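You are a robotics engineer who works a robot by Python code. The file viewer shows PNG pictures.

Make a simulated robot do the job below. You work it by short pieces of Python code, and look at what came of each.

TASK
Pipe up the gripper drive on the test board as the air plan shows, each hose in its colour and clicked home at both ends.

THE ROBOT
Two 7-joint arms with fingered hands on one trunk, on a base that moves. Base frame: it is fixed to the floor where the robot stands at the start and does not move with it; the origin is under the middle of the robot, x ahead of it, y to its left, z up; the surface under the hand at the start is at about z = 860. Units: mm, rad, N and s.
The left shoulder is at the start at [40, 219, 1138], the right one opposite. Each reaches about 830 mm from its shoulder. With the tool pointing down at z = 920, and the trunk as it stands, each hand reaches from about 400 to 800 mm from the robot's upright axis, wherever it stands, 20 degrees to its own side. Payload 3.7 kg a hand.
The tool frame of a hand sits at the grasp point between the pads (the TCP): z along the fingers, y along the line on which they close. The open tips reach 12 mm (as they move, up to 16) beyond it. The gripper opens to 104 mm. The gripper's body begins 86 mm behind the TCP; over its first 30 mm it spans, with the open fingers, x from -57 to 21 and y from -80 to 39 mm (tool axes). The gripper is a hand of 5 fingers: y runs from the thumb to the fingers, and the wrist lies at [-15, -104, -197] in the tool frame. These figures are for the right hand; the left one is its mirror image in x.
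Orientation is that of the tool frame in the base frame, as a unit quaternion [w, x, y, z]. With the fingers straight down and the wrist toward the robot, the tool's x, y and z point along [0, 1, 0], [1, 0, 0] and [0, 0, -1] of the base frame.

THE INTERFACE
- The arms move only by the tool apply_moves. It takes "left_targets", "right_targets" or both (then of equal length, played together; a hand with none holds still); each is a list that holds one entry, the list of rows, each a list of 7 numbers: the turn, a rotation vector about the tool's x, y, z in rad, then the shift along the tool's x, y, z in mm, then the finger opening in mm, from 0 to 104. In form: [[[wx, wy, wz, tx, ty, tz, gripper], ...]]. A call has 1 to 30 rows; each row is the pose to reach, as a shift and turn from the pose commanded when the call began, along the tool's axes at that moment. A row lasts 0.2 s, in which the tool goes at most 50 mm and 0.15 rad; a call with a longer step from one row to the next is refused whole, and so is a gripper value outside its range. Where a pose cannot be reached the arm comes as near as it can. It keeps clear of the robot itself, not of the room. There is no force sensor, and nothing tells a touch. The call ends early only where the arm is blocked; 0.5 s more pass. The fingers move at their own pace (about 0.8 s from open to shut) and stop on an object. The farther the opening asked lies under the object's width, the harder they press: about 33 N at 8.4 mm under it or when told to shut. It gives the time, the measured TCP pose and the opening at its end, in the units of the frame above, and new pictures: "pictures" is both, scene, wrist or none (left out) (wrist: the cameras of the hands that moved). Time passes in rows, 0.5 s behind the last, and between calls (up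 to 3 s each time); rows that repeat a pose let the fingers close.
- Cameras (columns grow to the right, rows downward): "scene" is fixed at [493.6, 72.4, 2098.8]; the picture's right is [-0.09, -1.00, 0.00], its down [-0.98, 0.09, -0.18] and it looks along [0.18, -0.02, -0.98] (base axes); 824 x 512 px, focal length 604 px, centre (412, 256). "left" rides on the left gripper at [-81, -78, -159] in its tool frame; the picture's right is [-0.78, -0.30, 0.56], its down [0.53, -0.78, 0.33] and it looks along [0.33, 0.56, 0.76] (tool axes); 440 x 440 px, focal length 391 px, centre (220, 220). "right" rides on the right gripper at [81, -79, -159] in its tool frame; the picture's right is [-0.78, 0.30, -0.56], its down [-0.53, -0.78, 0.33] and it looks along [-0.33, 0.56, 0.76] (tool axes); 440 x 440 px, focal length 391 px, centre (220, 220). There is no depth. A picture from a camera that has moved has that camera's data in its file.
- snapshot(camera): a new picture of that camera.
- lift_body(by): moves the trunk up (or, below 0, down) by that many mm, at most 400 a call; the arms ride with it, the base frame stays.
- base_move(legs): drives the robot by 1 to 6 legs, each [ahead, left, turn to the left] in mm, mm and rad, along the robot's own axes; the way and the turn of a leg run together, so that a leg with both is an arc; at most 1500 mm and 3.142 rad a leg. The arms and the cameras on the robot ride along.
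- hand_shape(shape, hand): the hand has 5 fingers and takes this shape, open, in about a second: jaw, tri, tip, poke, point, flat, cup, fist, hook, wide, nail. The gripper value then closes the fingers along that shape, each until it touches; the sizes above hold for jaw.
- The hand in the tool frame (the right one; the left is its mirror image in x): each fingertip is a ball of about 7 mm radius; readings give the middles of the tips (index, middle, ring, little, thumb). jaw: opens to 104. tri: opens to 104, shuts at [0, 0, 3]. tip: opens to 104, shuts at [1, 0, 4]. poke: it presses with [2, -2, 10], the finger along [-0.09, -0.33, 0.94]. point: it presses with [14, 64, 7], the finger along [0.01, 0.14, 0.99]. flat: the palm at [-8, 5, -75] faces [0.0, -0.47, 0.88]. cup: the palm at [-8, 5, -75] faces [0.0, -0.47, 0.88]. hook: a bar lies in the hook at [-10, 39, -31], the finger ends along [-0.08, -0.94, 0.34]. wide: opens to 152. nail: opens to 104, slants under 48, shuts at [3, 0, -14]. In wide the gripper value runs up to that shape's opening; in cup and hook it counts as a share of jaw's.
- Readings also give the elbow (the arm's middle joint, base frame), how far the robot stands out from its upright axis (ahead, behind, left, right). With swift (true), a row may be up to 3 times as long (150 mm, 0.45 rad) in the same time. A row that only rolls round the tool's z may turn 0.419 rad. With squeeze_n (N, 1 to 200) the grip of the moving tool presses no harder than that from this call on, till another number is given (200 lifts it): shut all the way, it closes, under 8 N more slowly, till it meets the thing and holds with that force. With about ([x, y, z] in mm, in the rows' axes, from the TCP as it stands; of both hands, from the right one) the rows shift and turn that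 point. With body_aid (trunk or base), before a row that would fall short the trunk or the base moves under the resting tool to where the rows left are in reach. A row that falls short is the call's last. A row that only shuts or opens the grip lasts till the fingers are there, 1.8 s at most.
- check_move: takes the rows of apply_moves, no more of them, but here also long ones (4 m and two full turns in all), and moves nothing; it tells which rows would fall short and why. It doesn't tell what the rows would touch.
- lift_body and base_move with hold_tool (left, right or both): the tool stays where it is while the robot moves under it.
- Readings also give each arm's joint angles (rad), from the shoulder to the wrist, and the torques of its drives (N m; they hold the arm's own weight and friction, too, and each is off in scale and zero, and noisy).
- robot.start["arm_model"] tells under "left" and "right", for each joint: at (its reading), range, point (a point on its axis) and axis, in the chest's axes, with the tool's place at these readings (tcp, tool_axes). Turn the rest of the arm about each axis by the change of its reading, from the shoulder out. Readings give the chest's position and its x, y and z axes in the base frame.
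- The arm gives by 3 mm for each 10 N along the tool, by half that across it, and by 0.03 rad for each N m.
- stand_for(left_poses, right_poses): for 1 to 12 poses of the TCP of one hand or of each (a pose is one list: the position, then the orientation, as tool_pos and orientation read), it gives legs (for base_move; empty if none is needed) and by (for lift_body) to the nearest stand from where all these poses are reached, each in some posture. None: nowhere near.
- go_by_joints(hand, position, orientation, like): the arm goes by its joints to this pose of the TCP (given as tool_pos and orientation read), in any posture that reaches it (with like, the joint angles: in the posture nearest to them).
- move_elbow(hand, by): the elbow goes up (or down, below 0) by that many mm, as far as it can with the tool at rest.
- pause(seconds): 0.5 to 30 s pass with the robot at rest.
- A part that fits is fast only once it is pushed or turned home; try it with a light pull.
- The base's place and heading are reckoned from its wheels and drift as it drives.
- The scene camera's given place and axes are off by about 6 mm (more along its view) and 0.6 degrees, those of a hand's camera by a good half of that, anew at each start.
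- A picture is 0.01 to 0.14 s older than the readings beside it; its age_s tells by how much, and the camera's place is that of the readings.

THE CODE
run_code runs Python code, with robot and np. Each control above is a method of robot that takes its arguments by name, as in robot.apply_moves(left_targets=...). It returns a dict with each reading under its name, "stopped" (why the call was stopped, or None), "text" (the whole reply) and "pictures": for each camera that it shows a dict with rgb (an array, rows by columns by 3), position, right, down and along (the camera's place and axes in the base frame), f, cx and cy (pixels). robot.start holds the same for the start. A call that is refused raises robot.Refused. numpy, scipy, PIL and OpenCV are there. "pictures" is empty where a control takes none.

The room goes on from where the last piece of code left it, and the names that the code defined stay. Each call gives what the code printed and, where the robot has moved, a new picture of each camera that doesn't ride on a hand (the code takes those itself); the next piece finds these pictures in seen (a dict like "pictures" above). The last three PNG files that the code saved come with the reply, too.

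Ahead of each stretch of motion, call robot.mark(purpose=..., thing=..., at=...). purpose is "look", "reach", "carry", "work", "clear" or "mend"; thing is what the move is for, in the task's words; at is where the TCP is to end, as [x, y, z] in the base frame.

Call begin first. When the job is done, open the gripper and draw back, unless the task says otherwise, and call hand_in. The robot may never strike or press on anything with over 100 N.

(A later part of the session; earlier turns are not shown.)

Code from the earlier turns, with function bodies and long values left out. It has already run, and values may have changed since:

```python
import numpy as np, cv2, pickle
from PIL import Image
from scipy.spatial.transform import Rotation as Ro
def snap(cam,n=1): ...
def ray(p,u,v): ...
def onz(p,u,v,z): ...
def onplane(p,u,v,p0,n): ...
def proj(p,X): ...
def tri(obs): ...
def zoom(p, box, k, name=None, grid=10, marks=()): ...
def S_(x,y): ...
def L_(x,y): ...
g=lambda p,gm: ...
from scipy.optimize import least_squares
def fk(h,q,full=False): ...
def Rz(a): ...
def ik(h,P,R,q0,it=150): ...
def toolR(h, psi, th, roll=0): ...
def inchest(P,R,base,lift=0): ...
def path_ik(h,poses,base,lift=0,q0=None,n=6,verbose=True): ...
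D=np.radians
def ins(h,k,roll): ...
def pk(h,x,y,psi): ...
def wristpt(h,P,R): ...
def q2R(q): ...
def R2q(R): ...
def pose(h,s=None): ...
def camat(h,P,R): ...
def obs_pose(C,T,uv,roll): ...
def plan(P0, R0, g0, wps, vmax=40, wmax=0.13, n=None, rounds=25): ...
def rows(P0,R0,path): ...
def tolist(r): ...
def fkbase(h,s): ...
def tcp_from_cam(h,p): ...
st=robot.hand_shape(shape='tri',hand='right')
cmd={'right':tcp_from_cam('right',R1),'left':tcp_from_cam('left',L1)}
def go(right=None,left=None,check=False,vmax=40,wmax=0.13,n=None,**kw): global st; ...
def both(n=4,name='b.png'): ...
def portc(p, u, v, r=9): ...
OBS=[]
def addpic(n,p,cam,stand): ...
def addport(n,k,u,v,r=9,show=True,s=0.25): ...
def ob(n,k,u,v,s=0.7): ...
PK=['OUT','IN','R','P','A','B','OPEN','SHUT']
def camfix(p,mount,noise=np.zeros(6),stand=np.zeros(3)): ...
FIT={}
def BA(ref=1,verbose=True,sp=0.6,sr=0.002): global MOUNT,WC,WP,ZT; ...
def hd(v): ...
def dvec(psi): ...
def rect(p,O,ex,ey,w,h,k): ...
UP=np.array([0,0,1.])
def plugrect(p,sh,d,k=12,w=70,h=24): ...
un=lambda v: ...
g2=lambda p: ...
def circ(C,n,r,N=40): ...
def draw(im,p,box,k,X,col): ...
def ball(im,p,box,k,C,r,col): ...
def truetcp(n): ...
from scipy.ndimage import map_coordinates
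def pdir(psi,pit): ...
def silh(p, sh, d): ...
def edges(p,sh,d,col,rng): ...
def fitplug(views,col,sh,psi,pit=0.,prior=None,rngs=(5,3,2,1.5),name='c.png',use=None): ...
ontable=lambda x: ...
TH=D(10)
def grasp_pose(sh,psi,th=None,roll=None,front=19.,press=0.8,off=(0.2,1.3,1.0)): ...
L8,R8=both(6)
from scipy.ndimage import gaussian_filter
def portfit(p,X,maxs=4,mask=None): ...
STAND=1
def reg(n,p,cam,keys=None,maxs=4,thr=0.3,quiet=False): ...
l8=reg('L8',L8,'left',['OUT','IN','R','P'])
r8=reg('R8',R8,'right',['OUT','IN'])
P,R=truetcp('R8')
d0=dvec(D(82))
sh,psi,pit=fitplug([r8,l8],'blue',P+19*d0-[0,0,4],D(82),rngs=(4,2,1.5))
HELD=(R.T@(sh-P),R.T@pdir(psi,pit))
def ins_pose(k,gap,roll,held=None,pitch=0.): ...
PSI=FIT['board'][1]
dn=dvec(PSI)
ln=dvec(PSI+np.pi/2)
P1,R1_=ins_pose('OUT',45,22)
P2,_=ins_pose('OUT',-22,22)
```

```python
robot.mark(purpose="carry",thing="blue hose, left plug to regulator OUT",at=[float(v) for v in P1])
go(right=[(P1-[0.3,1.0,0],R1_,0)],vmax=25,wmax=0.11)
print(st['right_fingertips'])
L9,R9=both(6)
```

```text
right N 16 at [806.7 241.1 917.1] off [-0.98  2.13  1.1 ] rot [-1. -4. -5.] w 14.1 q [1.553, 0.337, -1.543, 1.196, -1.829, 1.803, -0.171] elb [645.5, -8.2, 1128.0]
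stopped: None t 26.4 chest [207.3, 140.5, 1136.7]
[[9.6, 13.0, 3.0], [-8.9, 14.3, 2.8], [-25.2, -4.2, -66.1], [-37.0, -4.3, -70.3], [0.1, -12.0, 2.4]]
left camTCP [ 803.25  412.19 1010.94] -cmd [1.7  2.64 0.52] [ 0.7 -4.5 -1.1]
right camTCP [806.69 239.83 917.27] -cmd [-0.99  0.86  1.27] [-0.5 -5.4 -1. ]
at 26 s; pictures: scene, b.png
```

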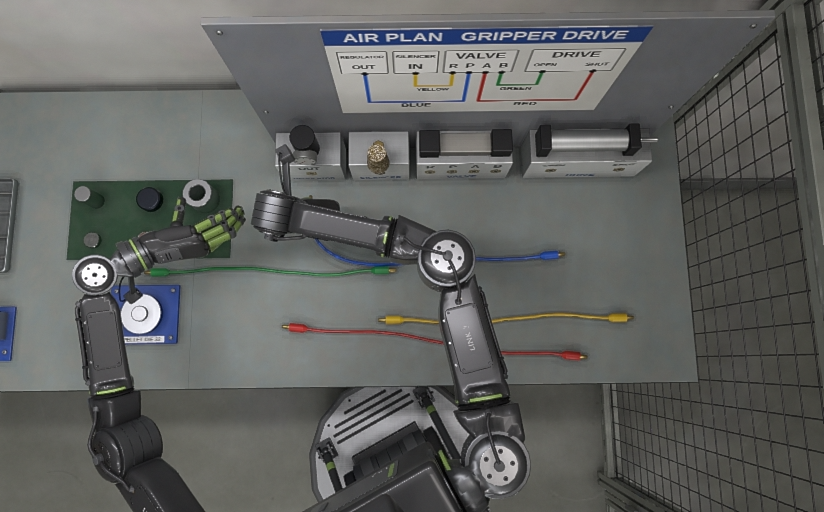

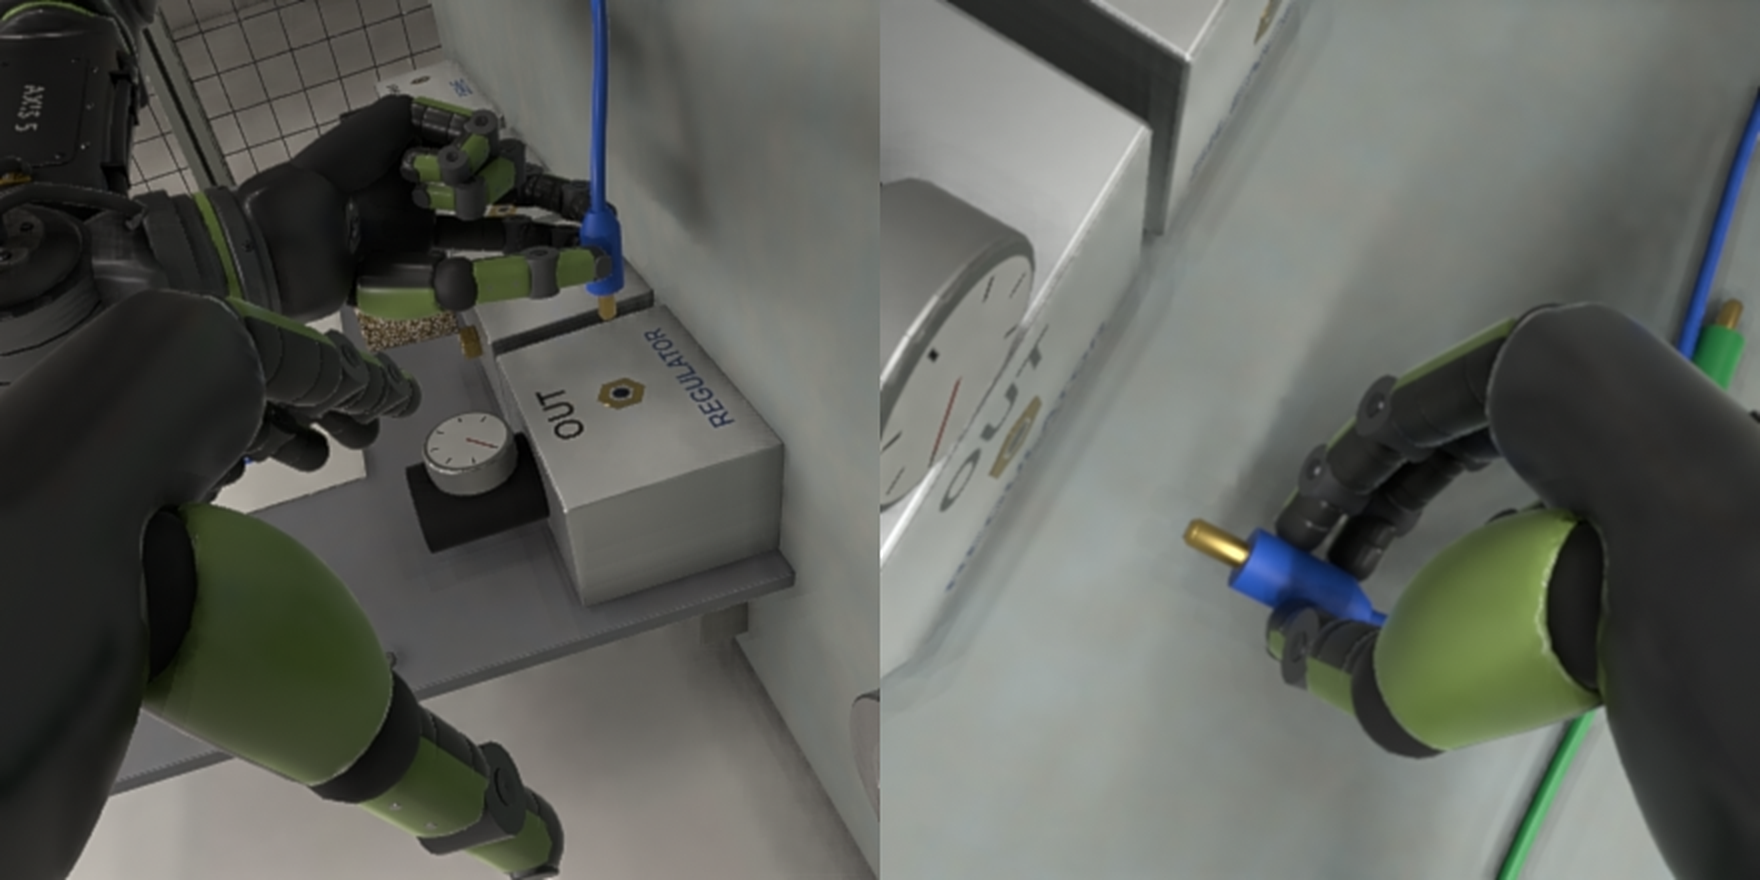

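```python
def align(n,Lp,Rp,col,k,lk,rk,pitsd=None,rngs=(4,2,1.5),extra=None):
    global HELD,LASTP
    l=reg('L'+n,Lp,'left',lk,maxs=3);r=reg('R'+n,Rp,'right',rk,maxs=6,thr=0.35) if extra is None else extra
    P,R=truetcp('R'+n);d=R@HELD[1]
    sh,psi,pit=fitplug([r,l],col,P+R@HELD[0],np.arctan2(d[1],d[0]),np.arcsin(d[2]),rngs=rngs)
    d=pdir(psi,pit);HELD=(R.T@(sh-P),R.T@d);tip=sh+16*d-WP[k]
    print('held',*HELD,'| tip gap %.1f left %.2f up %.2f | yaw %.1f pitch %.1f'%(-tip@dn,tip@ln,tip[2],np.degrees(psi-PSI),np.degrees(pit)))
    print('tcp est',P,'-cmd',P-cmd['right'][0],'read-cmd',pose('right')[0]-cmd['right'][0]);LASTP=(sh,d)
    return sh,d
sh,d=align('9',L9,R9,'blue','OUT',['OUT','SHUT'],['OUT','IN'])
def overlay(n,box,k,keys):
    p=WC[n];box=np.array(box);im=zoom(g(p,.8),box,k)
    for q in keys:
        if q in PK: draw(im,p,box,k,circ(WP[q],dn,4.2),(255,0,0));draw(im,p,box,k,np.array([WP[q]+12.3*(np.sin(t)*ln+np.cos(t)*UP) for t in np.arange(7)*np.pi/3]),(255,0,0))
        else: ball(im,p,box,k,WP[q],.6,(255,0,0))
    return im
Image.fromarray(overlay('R9',(0,0,220,300),4,['OUT','IN','regTR','silTL','gauge','silBL'])).save('a.png')
```

```text
L9 OUT [310.7  196.48] q 0.06 shift [-0.12 -0.36]
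  L9 SHUT [210.34  40.24] q 0.04 shift [ 0.44 -0.58]
L9 ports ['OUT', 'SHUT'] corr [ 0.07  0.15 -0.22 -1.41  0.65  0.86] cost 0.7
  R9 OUT [ 68.37 218.71] q 0.08 shift [2.75 0.45]
R9 ports ['OUT'] corr [ 0.81  0.21  0.11  0.45 -1.81  0.17] cost 1.5
plug sh [827.38 240.47 913.4 ] tip [843.33 239.3  913.69] psi -4.2 pitch 1.0 sd [0.12 0.04 0.09] [0.23 0.32] n [51, 43] bias [ 0.14 -0.52  0.45 -0.1 ]
held [18.19  0.06  8.14] [0.98 0.01 0.19] | tip gap 45.5 left 1.02 up 2.10 | yaw 0.5 pitch 1.0
tcp est [807.84 240.12 917.29] -cmd [0.16 1.15 1.29] read-cmd [-0.98  2.13  1.1 ]
at 26 s; pictures: c.png, a.png
```

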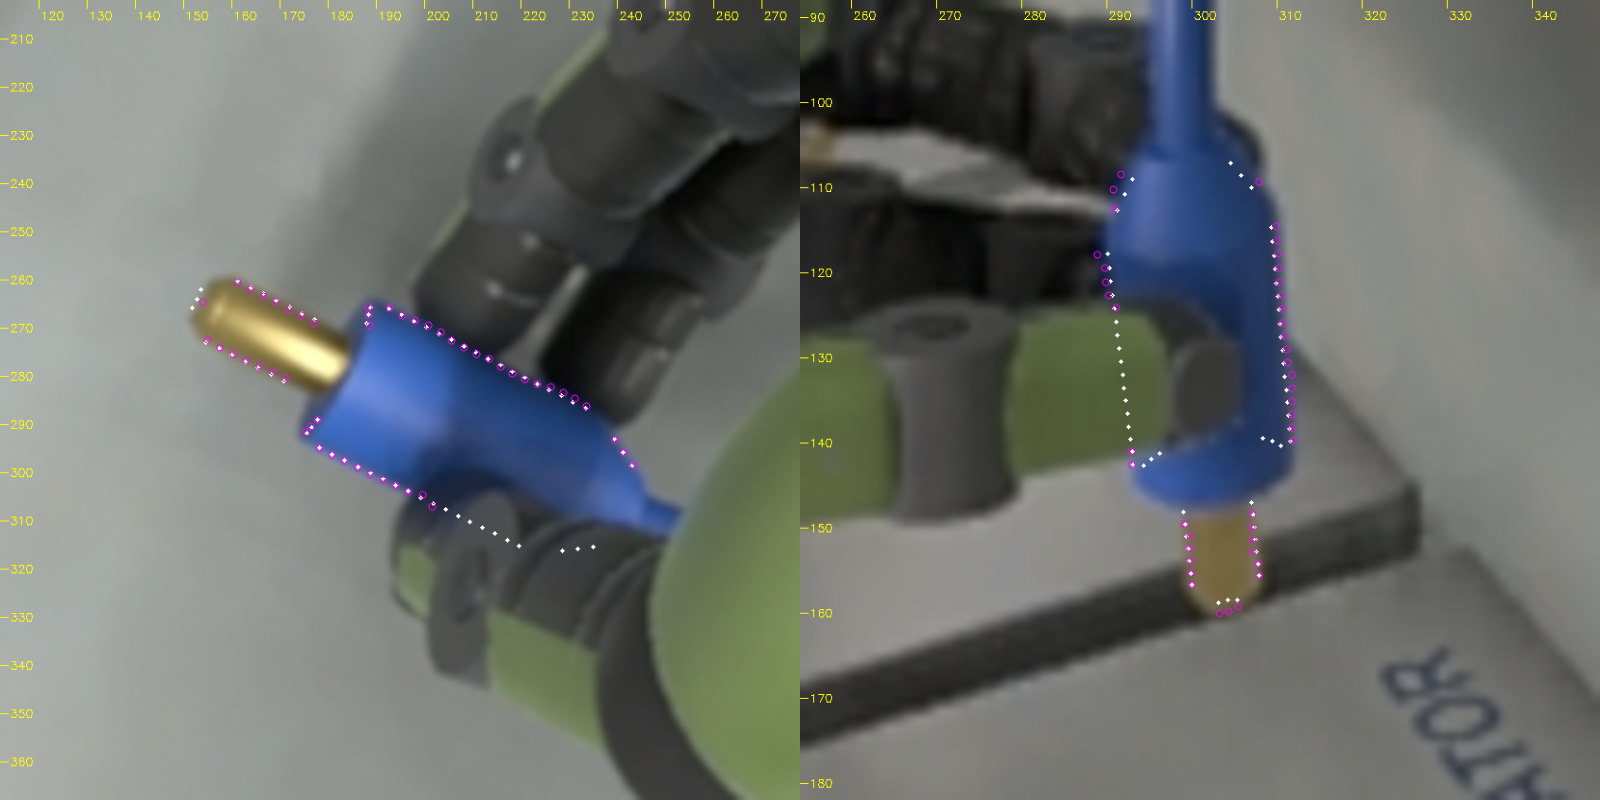

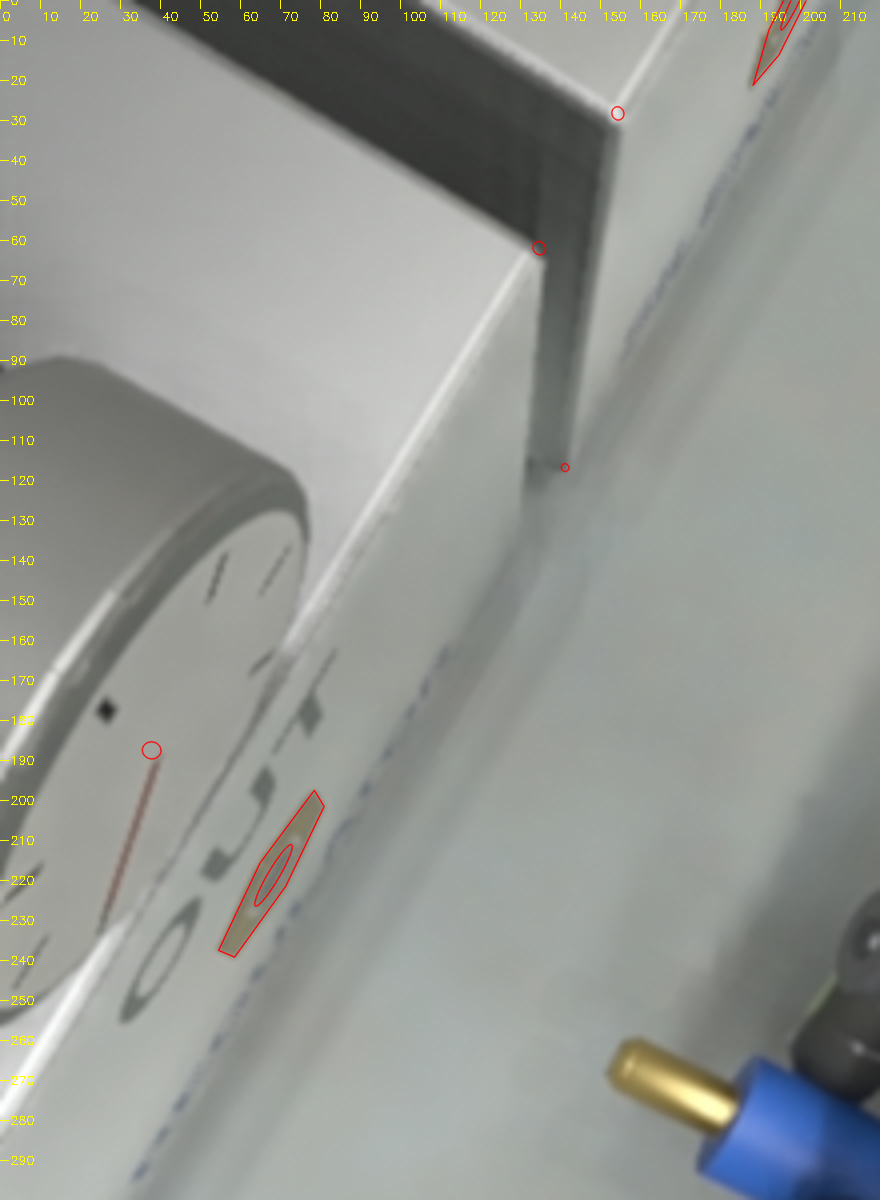

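```python
import inspect
def silh(p,sh,d):
    v=sh-p['position'];s=un(np.cross(d,v));w=np.cross(s,d);w*=np.sign(w@v)
    X=[];O=[];K=[]
    for sg in (1,-1):
        for a in np.arange(-26.5,-1,1.5): X.append(sh+a*d+sg*8*s);O.append(sg*s);K.append(0)
        for a in (-34,-32.5,-31): X.append(sh+a*d+sg*(8+(a+28.5)*0.6)*s);O.append(un(sg*s-.6*d));K.append(3)
        for a in np.arange(4,13.6,1.5): X.append(sh+a*d+sg*3.5*s);O.append(sg*s);K.append(1)
    c=un(v)@d;far=-np.sign(c);nrm=un(d-un(v)*c)
    for t in (-62,-52,-42,42,52,62):
        t=D(t);X.append(sh+8*(np.sin(t)*s+np.cos(t)*w*far));O.append(un(nrm*np.cos(t)+s*np.sin(t)*abs(c)));K.append(0)
    for t in (-1,0,1): X.append(sh+13.8*d+far*1.5*w*np.sqrt(1-(t/1.5)**2)+t*s+2*nrm);O.append(nrm);K.append(2)
    return np.array(X),np.array(O),np.array(K)
sh,d=align('9',L9,R9,'blue','OUT',['OUT','SHUT'],['OUT'])
def corrected(k,gap,sh,d,rot=True):
    P,R=cmd['right'];W=Ro.from_rotvec(np.cross(d,dn)*rot).as_matrix();tip=sh+16*d
    return WP[k]-gap*dn+W@(P-tip),W@R
P1,R1_=corrected('OUT',3,sh,d)
robot.mark(purpose="work",thing="blue hose, left plug into regulator OUT",at=[float(v) for v in P1+19*dn])
go(right=[(P1-12*dn,R1_,0,14),(P1,R1_,0,7)])
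L10,R10=both(6)
sh,d=align('10',L10,R10,'blue','OUT',['SHUT','OUT'],['OUT'])
Image.fromarray(np.hstack([overlay('L10',(270,140,350,220),10,['OUT']),overlay('R10',(100,190,260,350),5,['regTR','gauge'])])).save('a.png')
```

```text
L9 OUT [310.7  196.48] q 0.06 shift [-0.12 -0.36]
  L9 SHUT [210.34  40.24] q 0.04 shift [ 0.44 -0.58]
L9 ports ['OUT', 'SHUT'] corr [ 0.07  0.15 -0.22 -1.41  0.65  0.86] cost 0.7
  R9 OUT [ 68.37 218.71] q 0.08 shift [2.75 0.45]
R9 ports ['OUT'] corr [ 0.81  0.21  0.11  0.45 -1.81  0.17] cost 1.5
plug sh [826.01 240.57 913.36] tip [841.96 239.4  913.65] psi -4.2 pitch 1.0 sd [0.16 0.05 0.1 ] [0.25 0.33] n [50, 48] bias [ 0.08 -0.54  0.44 -0.12]
held [16.84  0.06  7.89] [0.98 0.01 0.19] | tip gap 46.9 left 1.01 up 2.06 | yaw 0.5 pitch 1.0
tcp est [807.84 240.12 917.29] -cmd [0.16 1.15 1.29] read-cmd [-0.98  2.13  1.1 ]
right N 6 at [851.2 235.4 915.6] off [-0.19  0.72  1.06] rot [-3. -3.  2.] w 14.1 q [1.56, 0.271, -1.553, 0.937, -1.841, 1.756, -0.356] elb [641.6, 17.2, 1132.5]
stopped: None t 28.7 chest [207.5, 140.5, 1136.7]
left camTCP [ 803.37  412.3  1010.92] -cmd [1.81 2.76 0.5 ] [ 0.7 -4.4 -1. ]
right camTCP [850.78 234.44 915.05] -cmd [-0.62 -0.24  0.51] [-0.5 -6.8  0.9]
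  L10 SHUT [210.44  40.22] q 0.06 shift [ 0.58 -0.51]
  L10 OUT [310.6 196.4] q 0.21 shift [-0.14 -0.29]
L10 ports ['SHUT', 'OUT'] corr [ 0.06  0.2  -0.27 -1.72  0.85  0.67] cost 1.0
R10 ports [] corr [0. 0. 0. 0. 0. 0.] cost 0.0
plug sh [869.59 234.7  911.75] tip [885.55 233.56 911.77] psi -4.1 pitch 0.1 sd [0.25 0.12 0.13] [0.55 0.43] n [31, 46] bias [-0.03  0.    0.52 -0.03]
held [17.71 -0.28  7.15] [ 0.98 -0.    0.19] | tip gap 3.0 left -1.26 up 0.19 | yaw 0.6 pitch 0.1
tcp est [850.78 234.44 915.05] -cmd [-0.62 -0.24  0.51] read-cmd [-0.19  0.72  1.06]
at 29 s; pictures: scene, b.png, c.png, a.png
```

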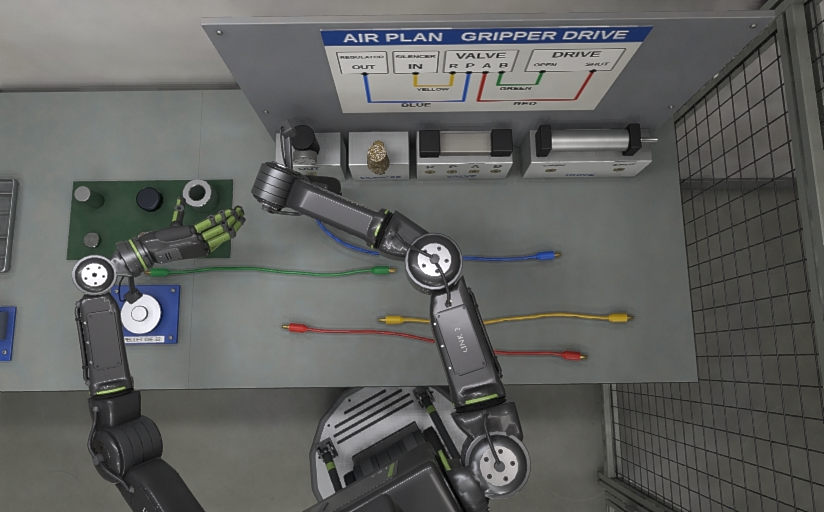

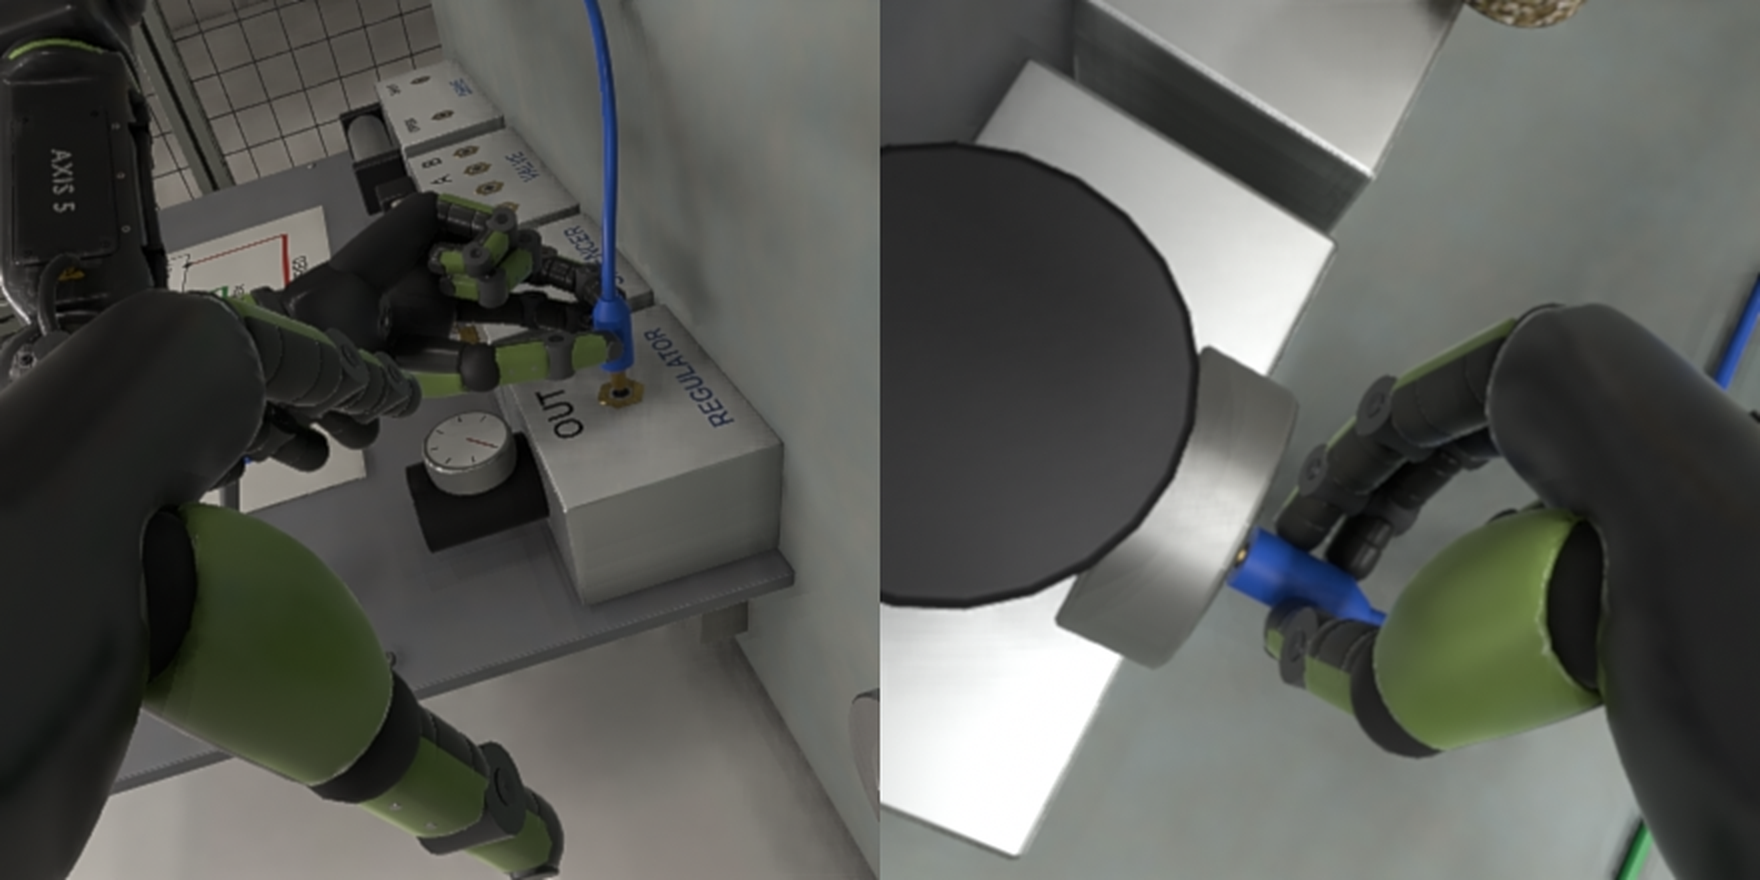

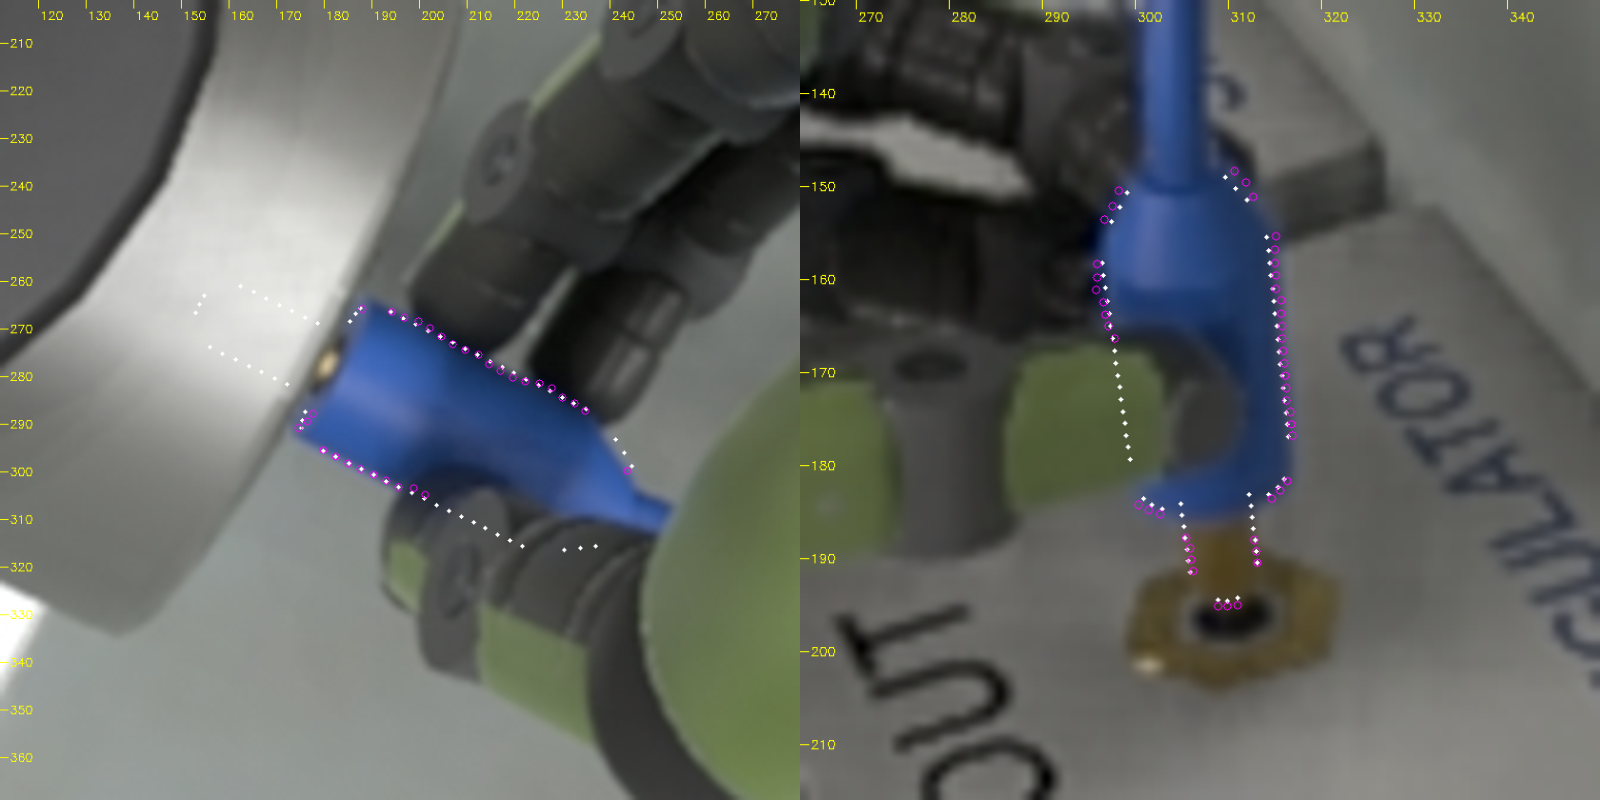

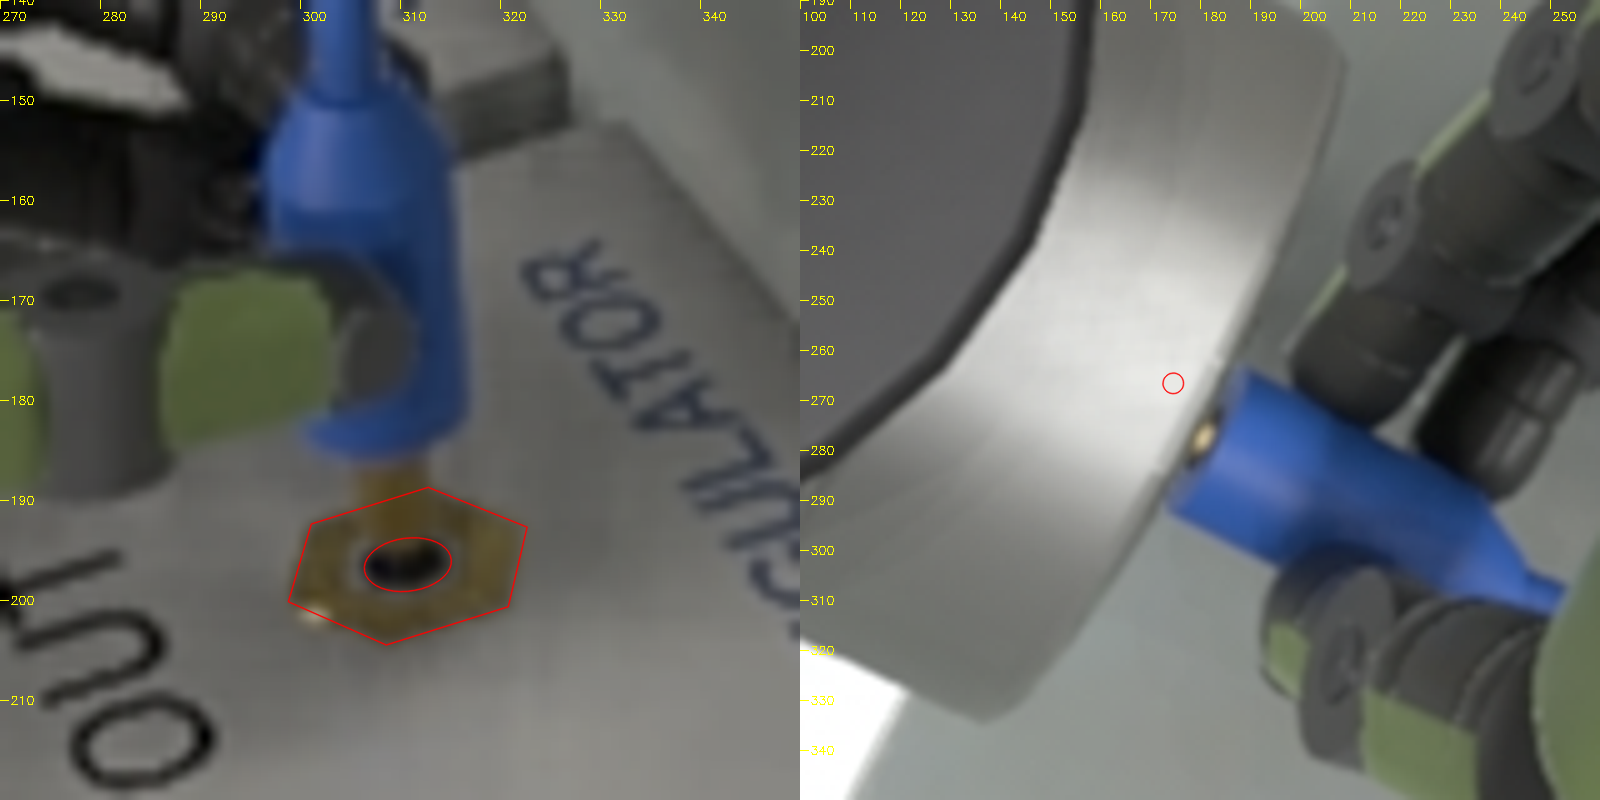

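```python
Image.fromarray(np.hstack([overlay('R10',(190,60,280,150),8,['regTR','silTL']),overlay('R10',(30,350,120,440),8,['regTL'])])).save('a.png')
print([proj(WC['R10'],WP[k]) for k in ('regTR','silTL','regTL')])
```

```text
[array([229.71, 121.84]), array([246.16,  87.3 ]), array([ 65.42, 433.12])]
at 29 s; pictures: a.png
```

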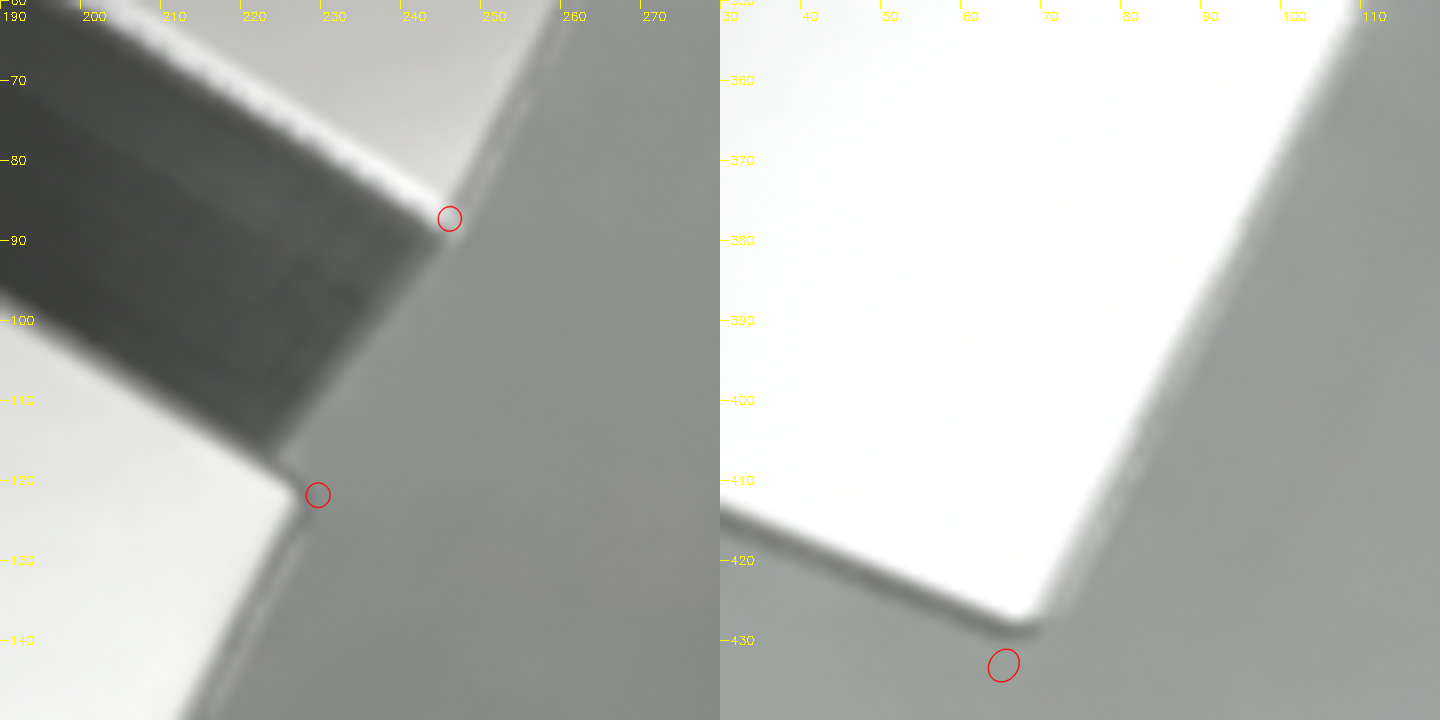

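```python
P,R=cmd['right'];tq0=np.array(st['right_joint torques'])
go(right=[(P+0.4*ln+2*dn-0.1*UP,R,0,2),(P+0.4*ln+12*dn-0.1*UP,R,0,3)])
print(st['right_fingertips'],np.array(st['right_joint torques'])-tq0)
L11,R11=both(4)
def pair(L,R,c,name='a.png',k=10,hw=40): Image.fromarray(np.hstack([zoom(g(L,.75),(c[0]-hw,c[1]-hw,c[0]+hw,c[1]+hw),k),cv2.resize(zoom(R,(140,215,280,355),6),(2*hw*k,2*hw*k))])).save(name)
pair(L11,R11,(310,180))
```

```text
right N 6 at [859.2 235.3 914.9] off [-4.19  1.2   0.46] rot [-3. -1.  2.] w 14.1 q [1.562, 0.243, -1.559, 0.853, -1.845, 1.74, -0.41] elb [636.2, 25.3, 1134.6]
stopped: None t 30.1 chest [208.1, 140.7, 1134.9]
[[9.6, 13.0, 3.0], [-7.7, 13.8, 2.5], [-25.2, -4.2, -66.1], [-37.0, -4.3, -70.3], [0.2, -12.3, 2.4]] [ 1.36  0.69 -0.51 -1.72 -1.09 -0.74  0.14]
left camTCP [ 803.48  412.24 1011.68] -cmd [1.93 2.69 1.26] [-1.4 -4.8  0.6]
right camTCP [861.03 234.97 916.21] -cmd [-2.35  0.87  1.77] [-2.7 -3.9  3.9]
at 30 s; pictures: scene, b.png, a.png
```

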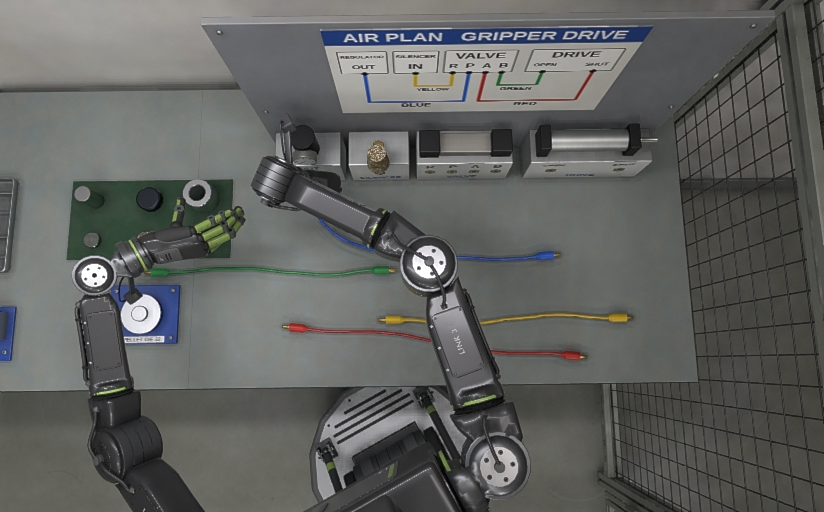

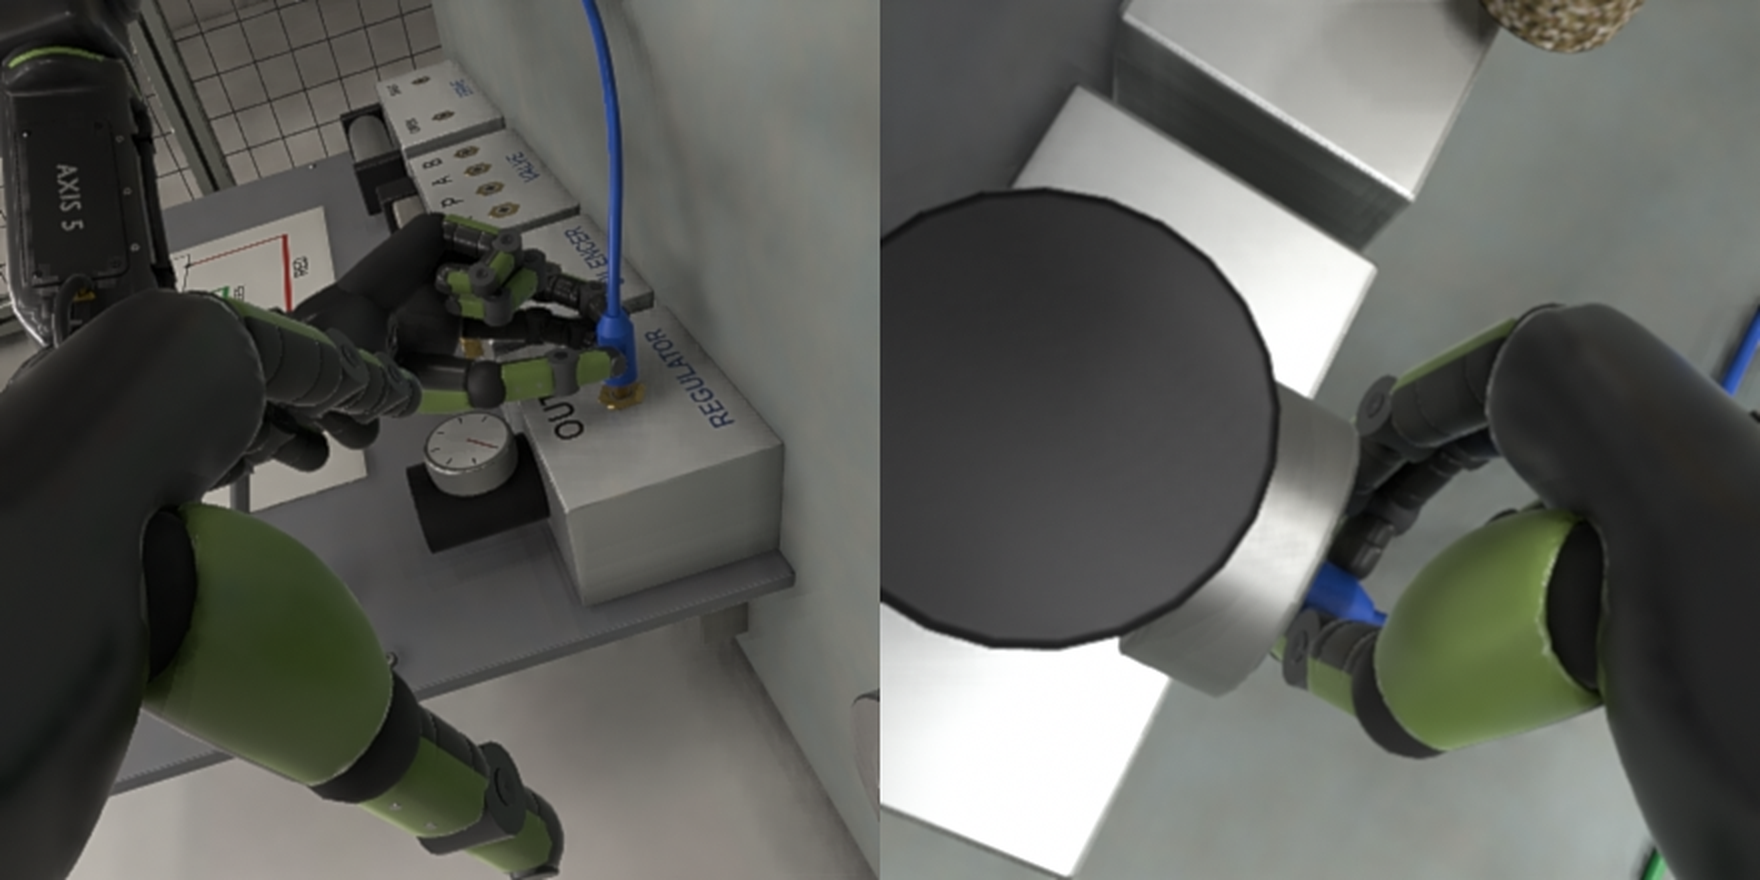

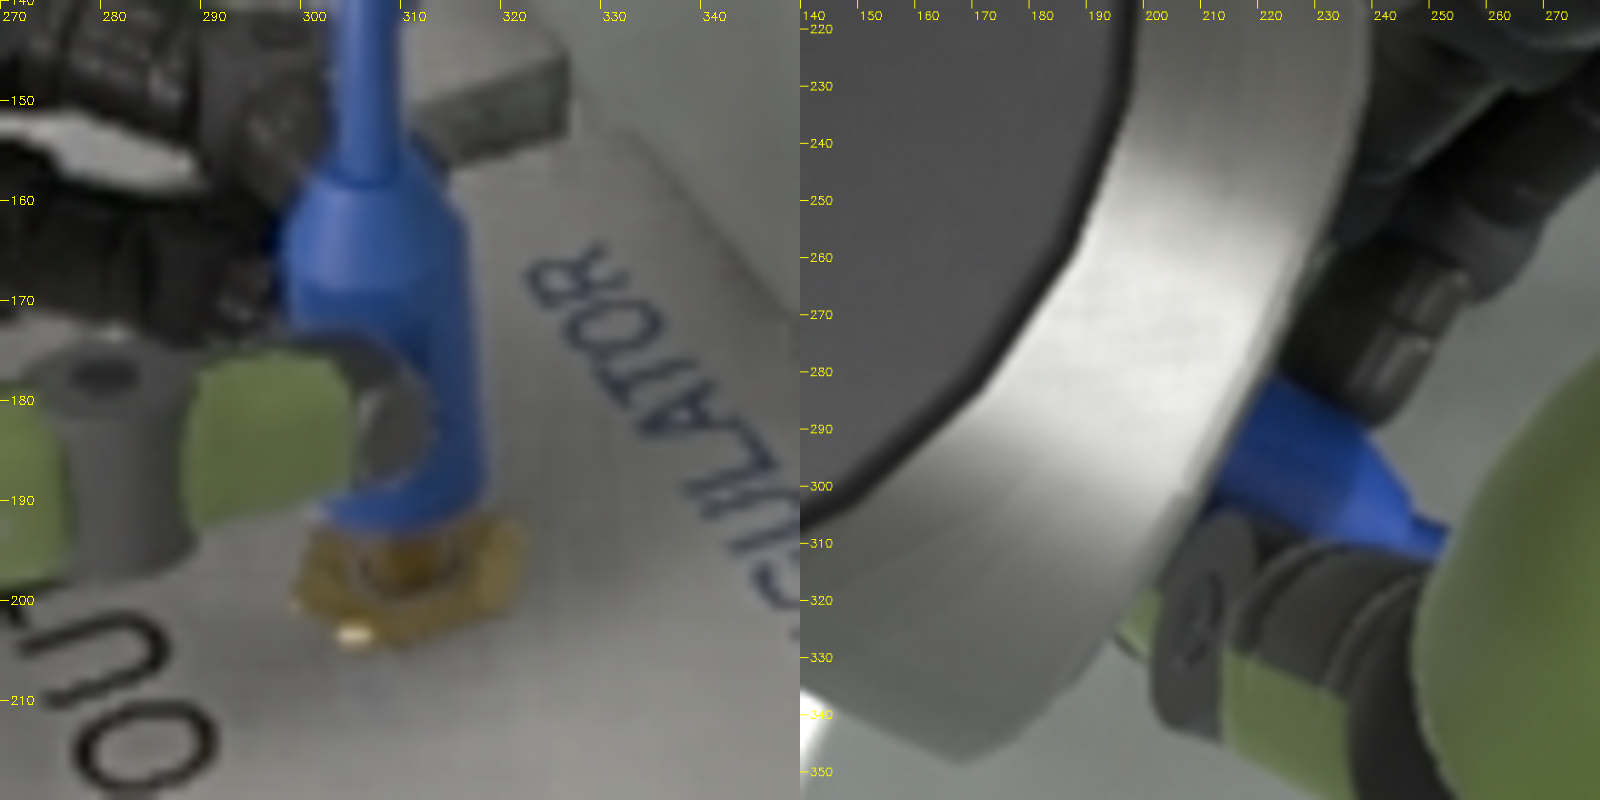

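```python
def depth(n,Lp,col,k,lk,d0,name=None):
    l=reg(n,Lp,'left',lk,maxs=3,quiet=True)
    pr=lambda x:[(x[:3]-WP[k])@ln/.15,(x[2]-WP[k][2])/1.,(x[3]-PSI)/.01,x[4]/.05]
    sh,psi,pit=fitplug([l],col,WP[k]-d0*dn,PSI,prior=pr,rngs=(3,2,1.5),name=name,use=lambda j,e:silh(l,WP[k],dn)[2][e[0]] in(0,3))
    print('sleeve gap %.1f'%((WP[k]-sh)@dn));return sh
depth('L11',L11,'blue','OUT',['SHUT','OPEN','B','A'],9)
P,R=cmd['right']
go(right=[(P,R,0,1),(P+11*dn,R,0,2.5)],squeeze_n=16)
print(st['right_fingertips'],np.array(st['right_joint torques'])-tq0)
L12,R12=both(4);pair(L12,R12,(310,180))
depth('L12',L12,'blue','OUT',['SHUT','OPEN','B','A'],3,'c.png')
```

```text
L11 ports ['SHUT', 'OPEN', 'B', 'A'] corr [-0.14  0.01 -0.3   0.73  0.89 -0.88] cost 1.0
plug sh [877.37 235.49 912.21] tip [893.32 234.21 912.37] psi -4.6 pitch 0.6 sd [0.35 0.16 0.23] [0.58 0.66] n [35] bias [0.66 0.  ]
sleeve gap 11.3
right N 6 at [867.1 235.3 916.5] off [-7.25  2.1   2.06] rot [-3.  3.  3.] w 12.9 q [1.564, 0.208, -1.562, 0.763, -1.847, 1.726, -0.468] elb [635.4, 33.9, 1134.0]
stopped: None t 31.5 chest [203.5, 139.9, 1135.4]
[[8.4, 13.3, 4.2], [-9.3, 13.1, 2.2], [-25.2, -4.2, -66.1], [-36.5, -4.8, -70.3], [-0.8, -10.7, 2.6]] [ 2.79  2.49 -1.35 -2.81 -2.32 -2.2   0.29]
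left camTCP [ 801.99  412.16 1011.43] -cmd [0.44 2.62 1.  ] [-1.7 -5.5 -0. ]
right camTCP [869.59 234.6  916.01] -cmd [-4.76  1.4   1.57] [-2.1  0.1  3.4]
L12 ports ['SHUT', 'OPEN', 'B', 'A'] corr [ 0.03  0.02 -0.03  0.45  0.02 -0.16] cost 0.1
plug sh [883.43 235.   911.94] tip [899.37 233.7  912.23] psi -4.7 pitch 1.0 sd [0.35 0.16 0.22] [0.57 0.66] n [36] bias [0.75 0.  ]
sleeve gap 5.2
at 31 s; pictures: scene, b.png, a.png, c.png
```

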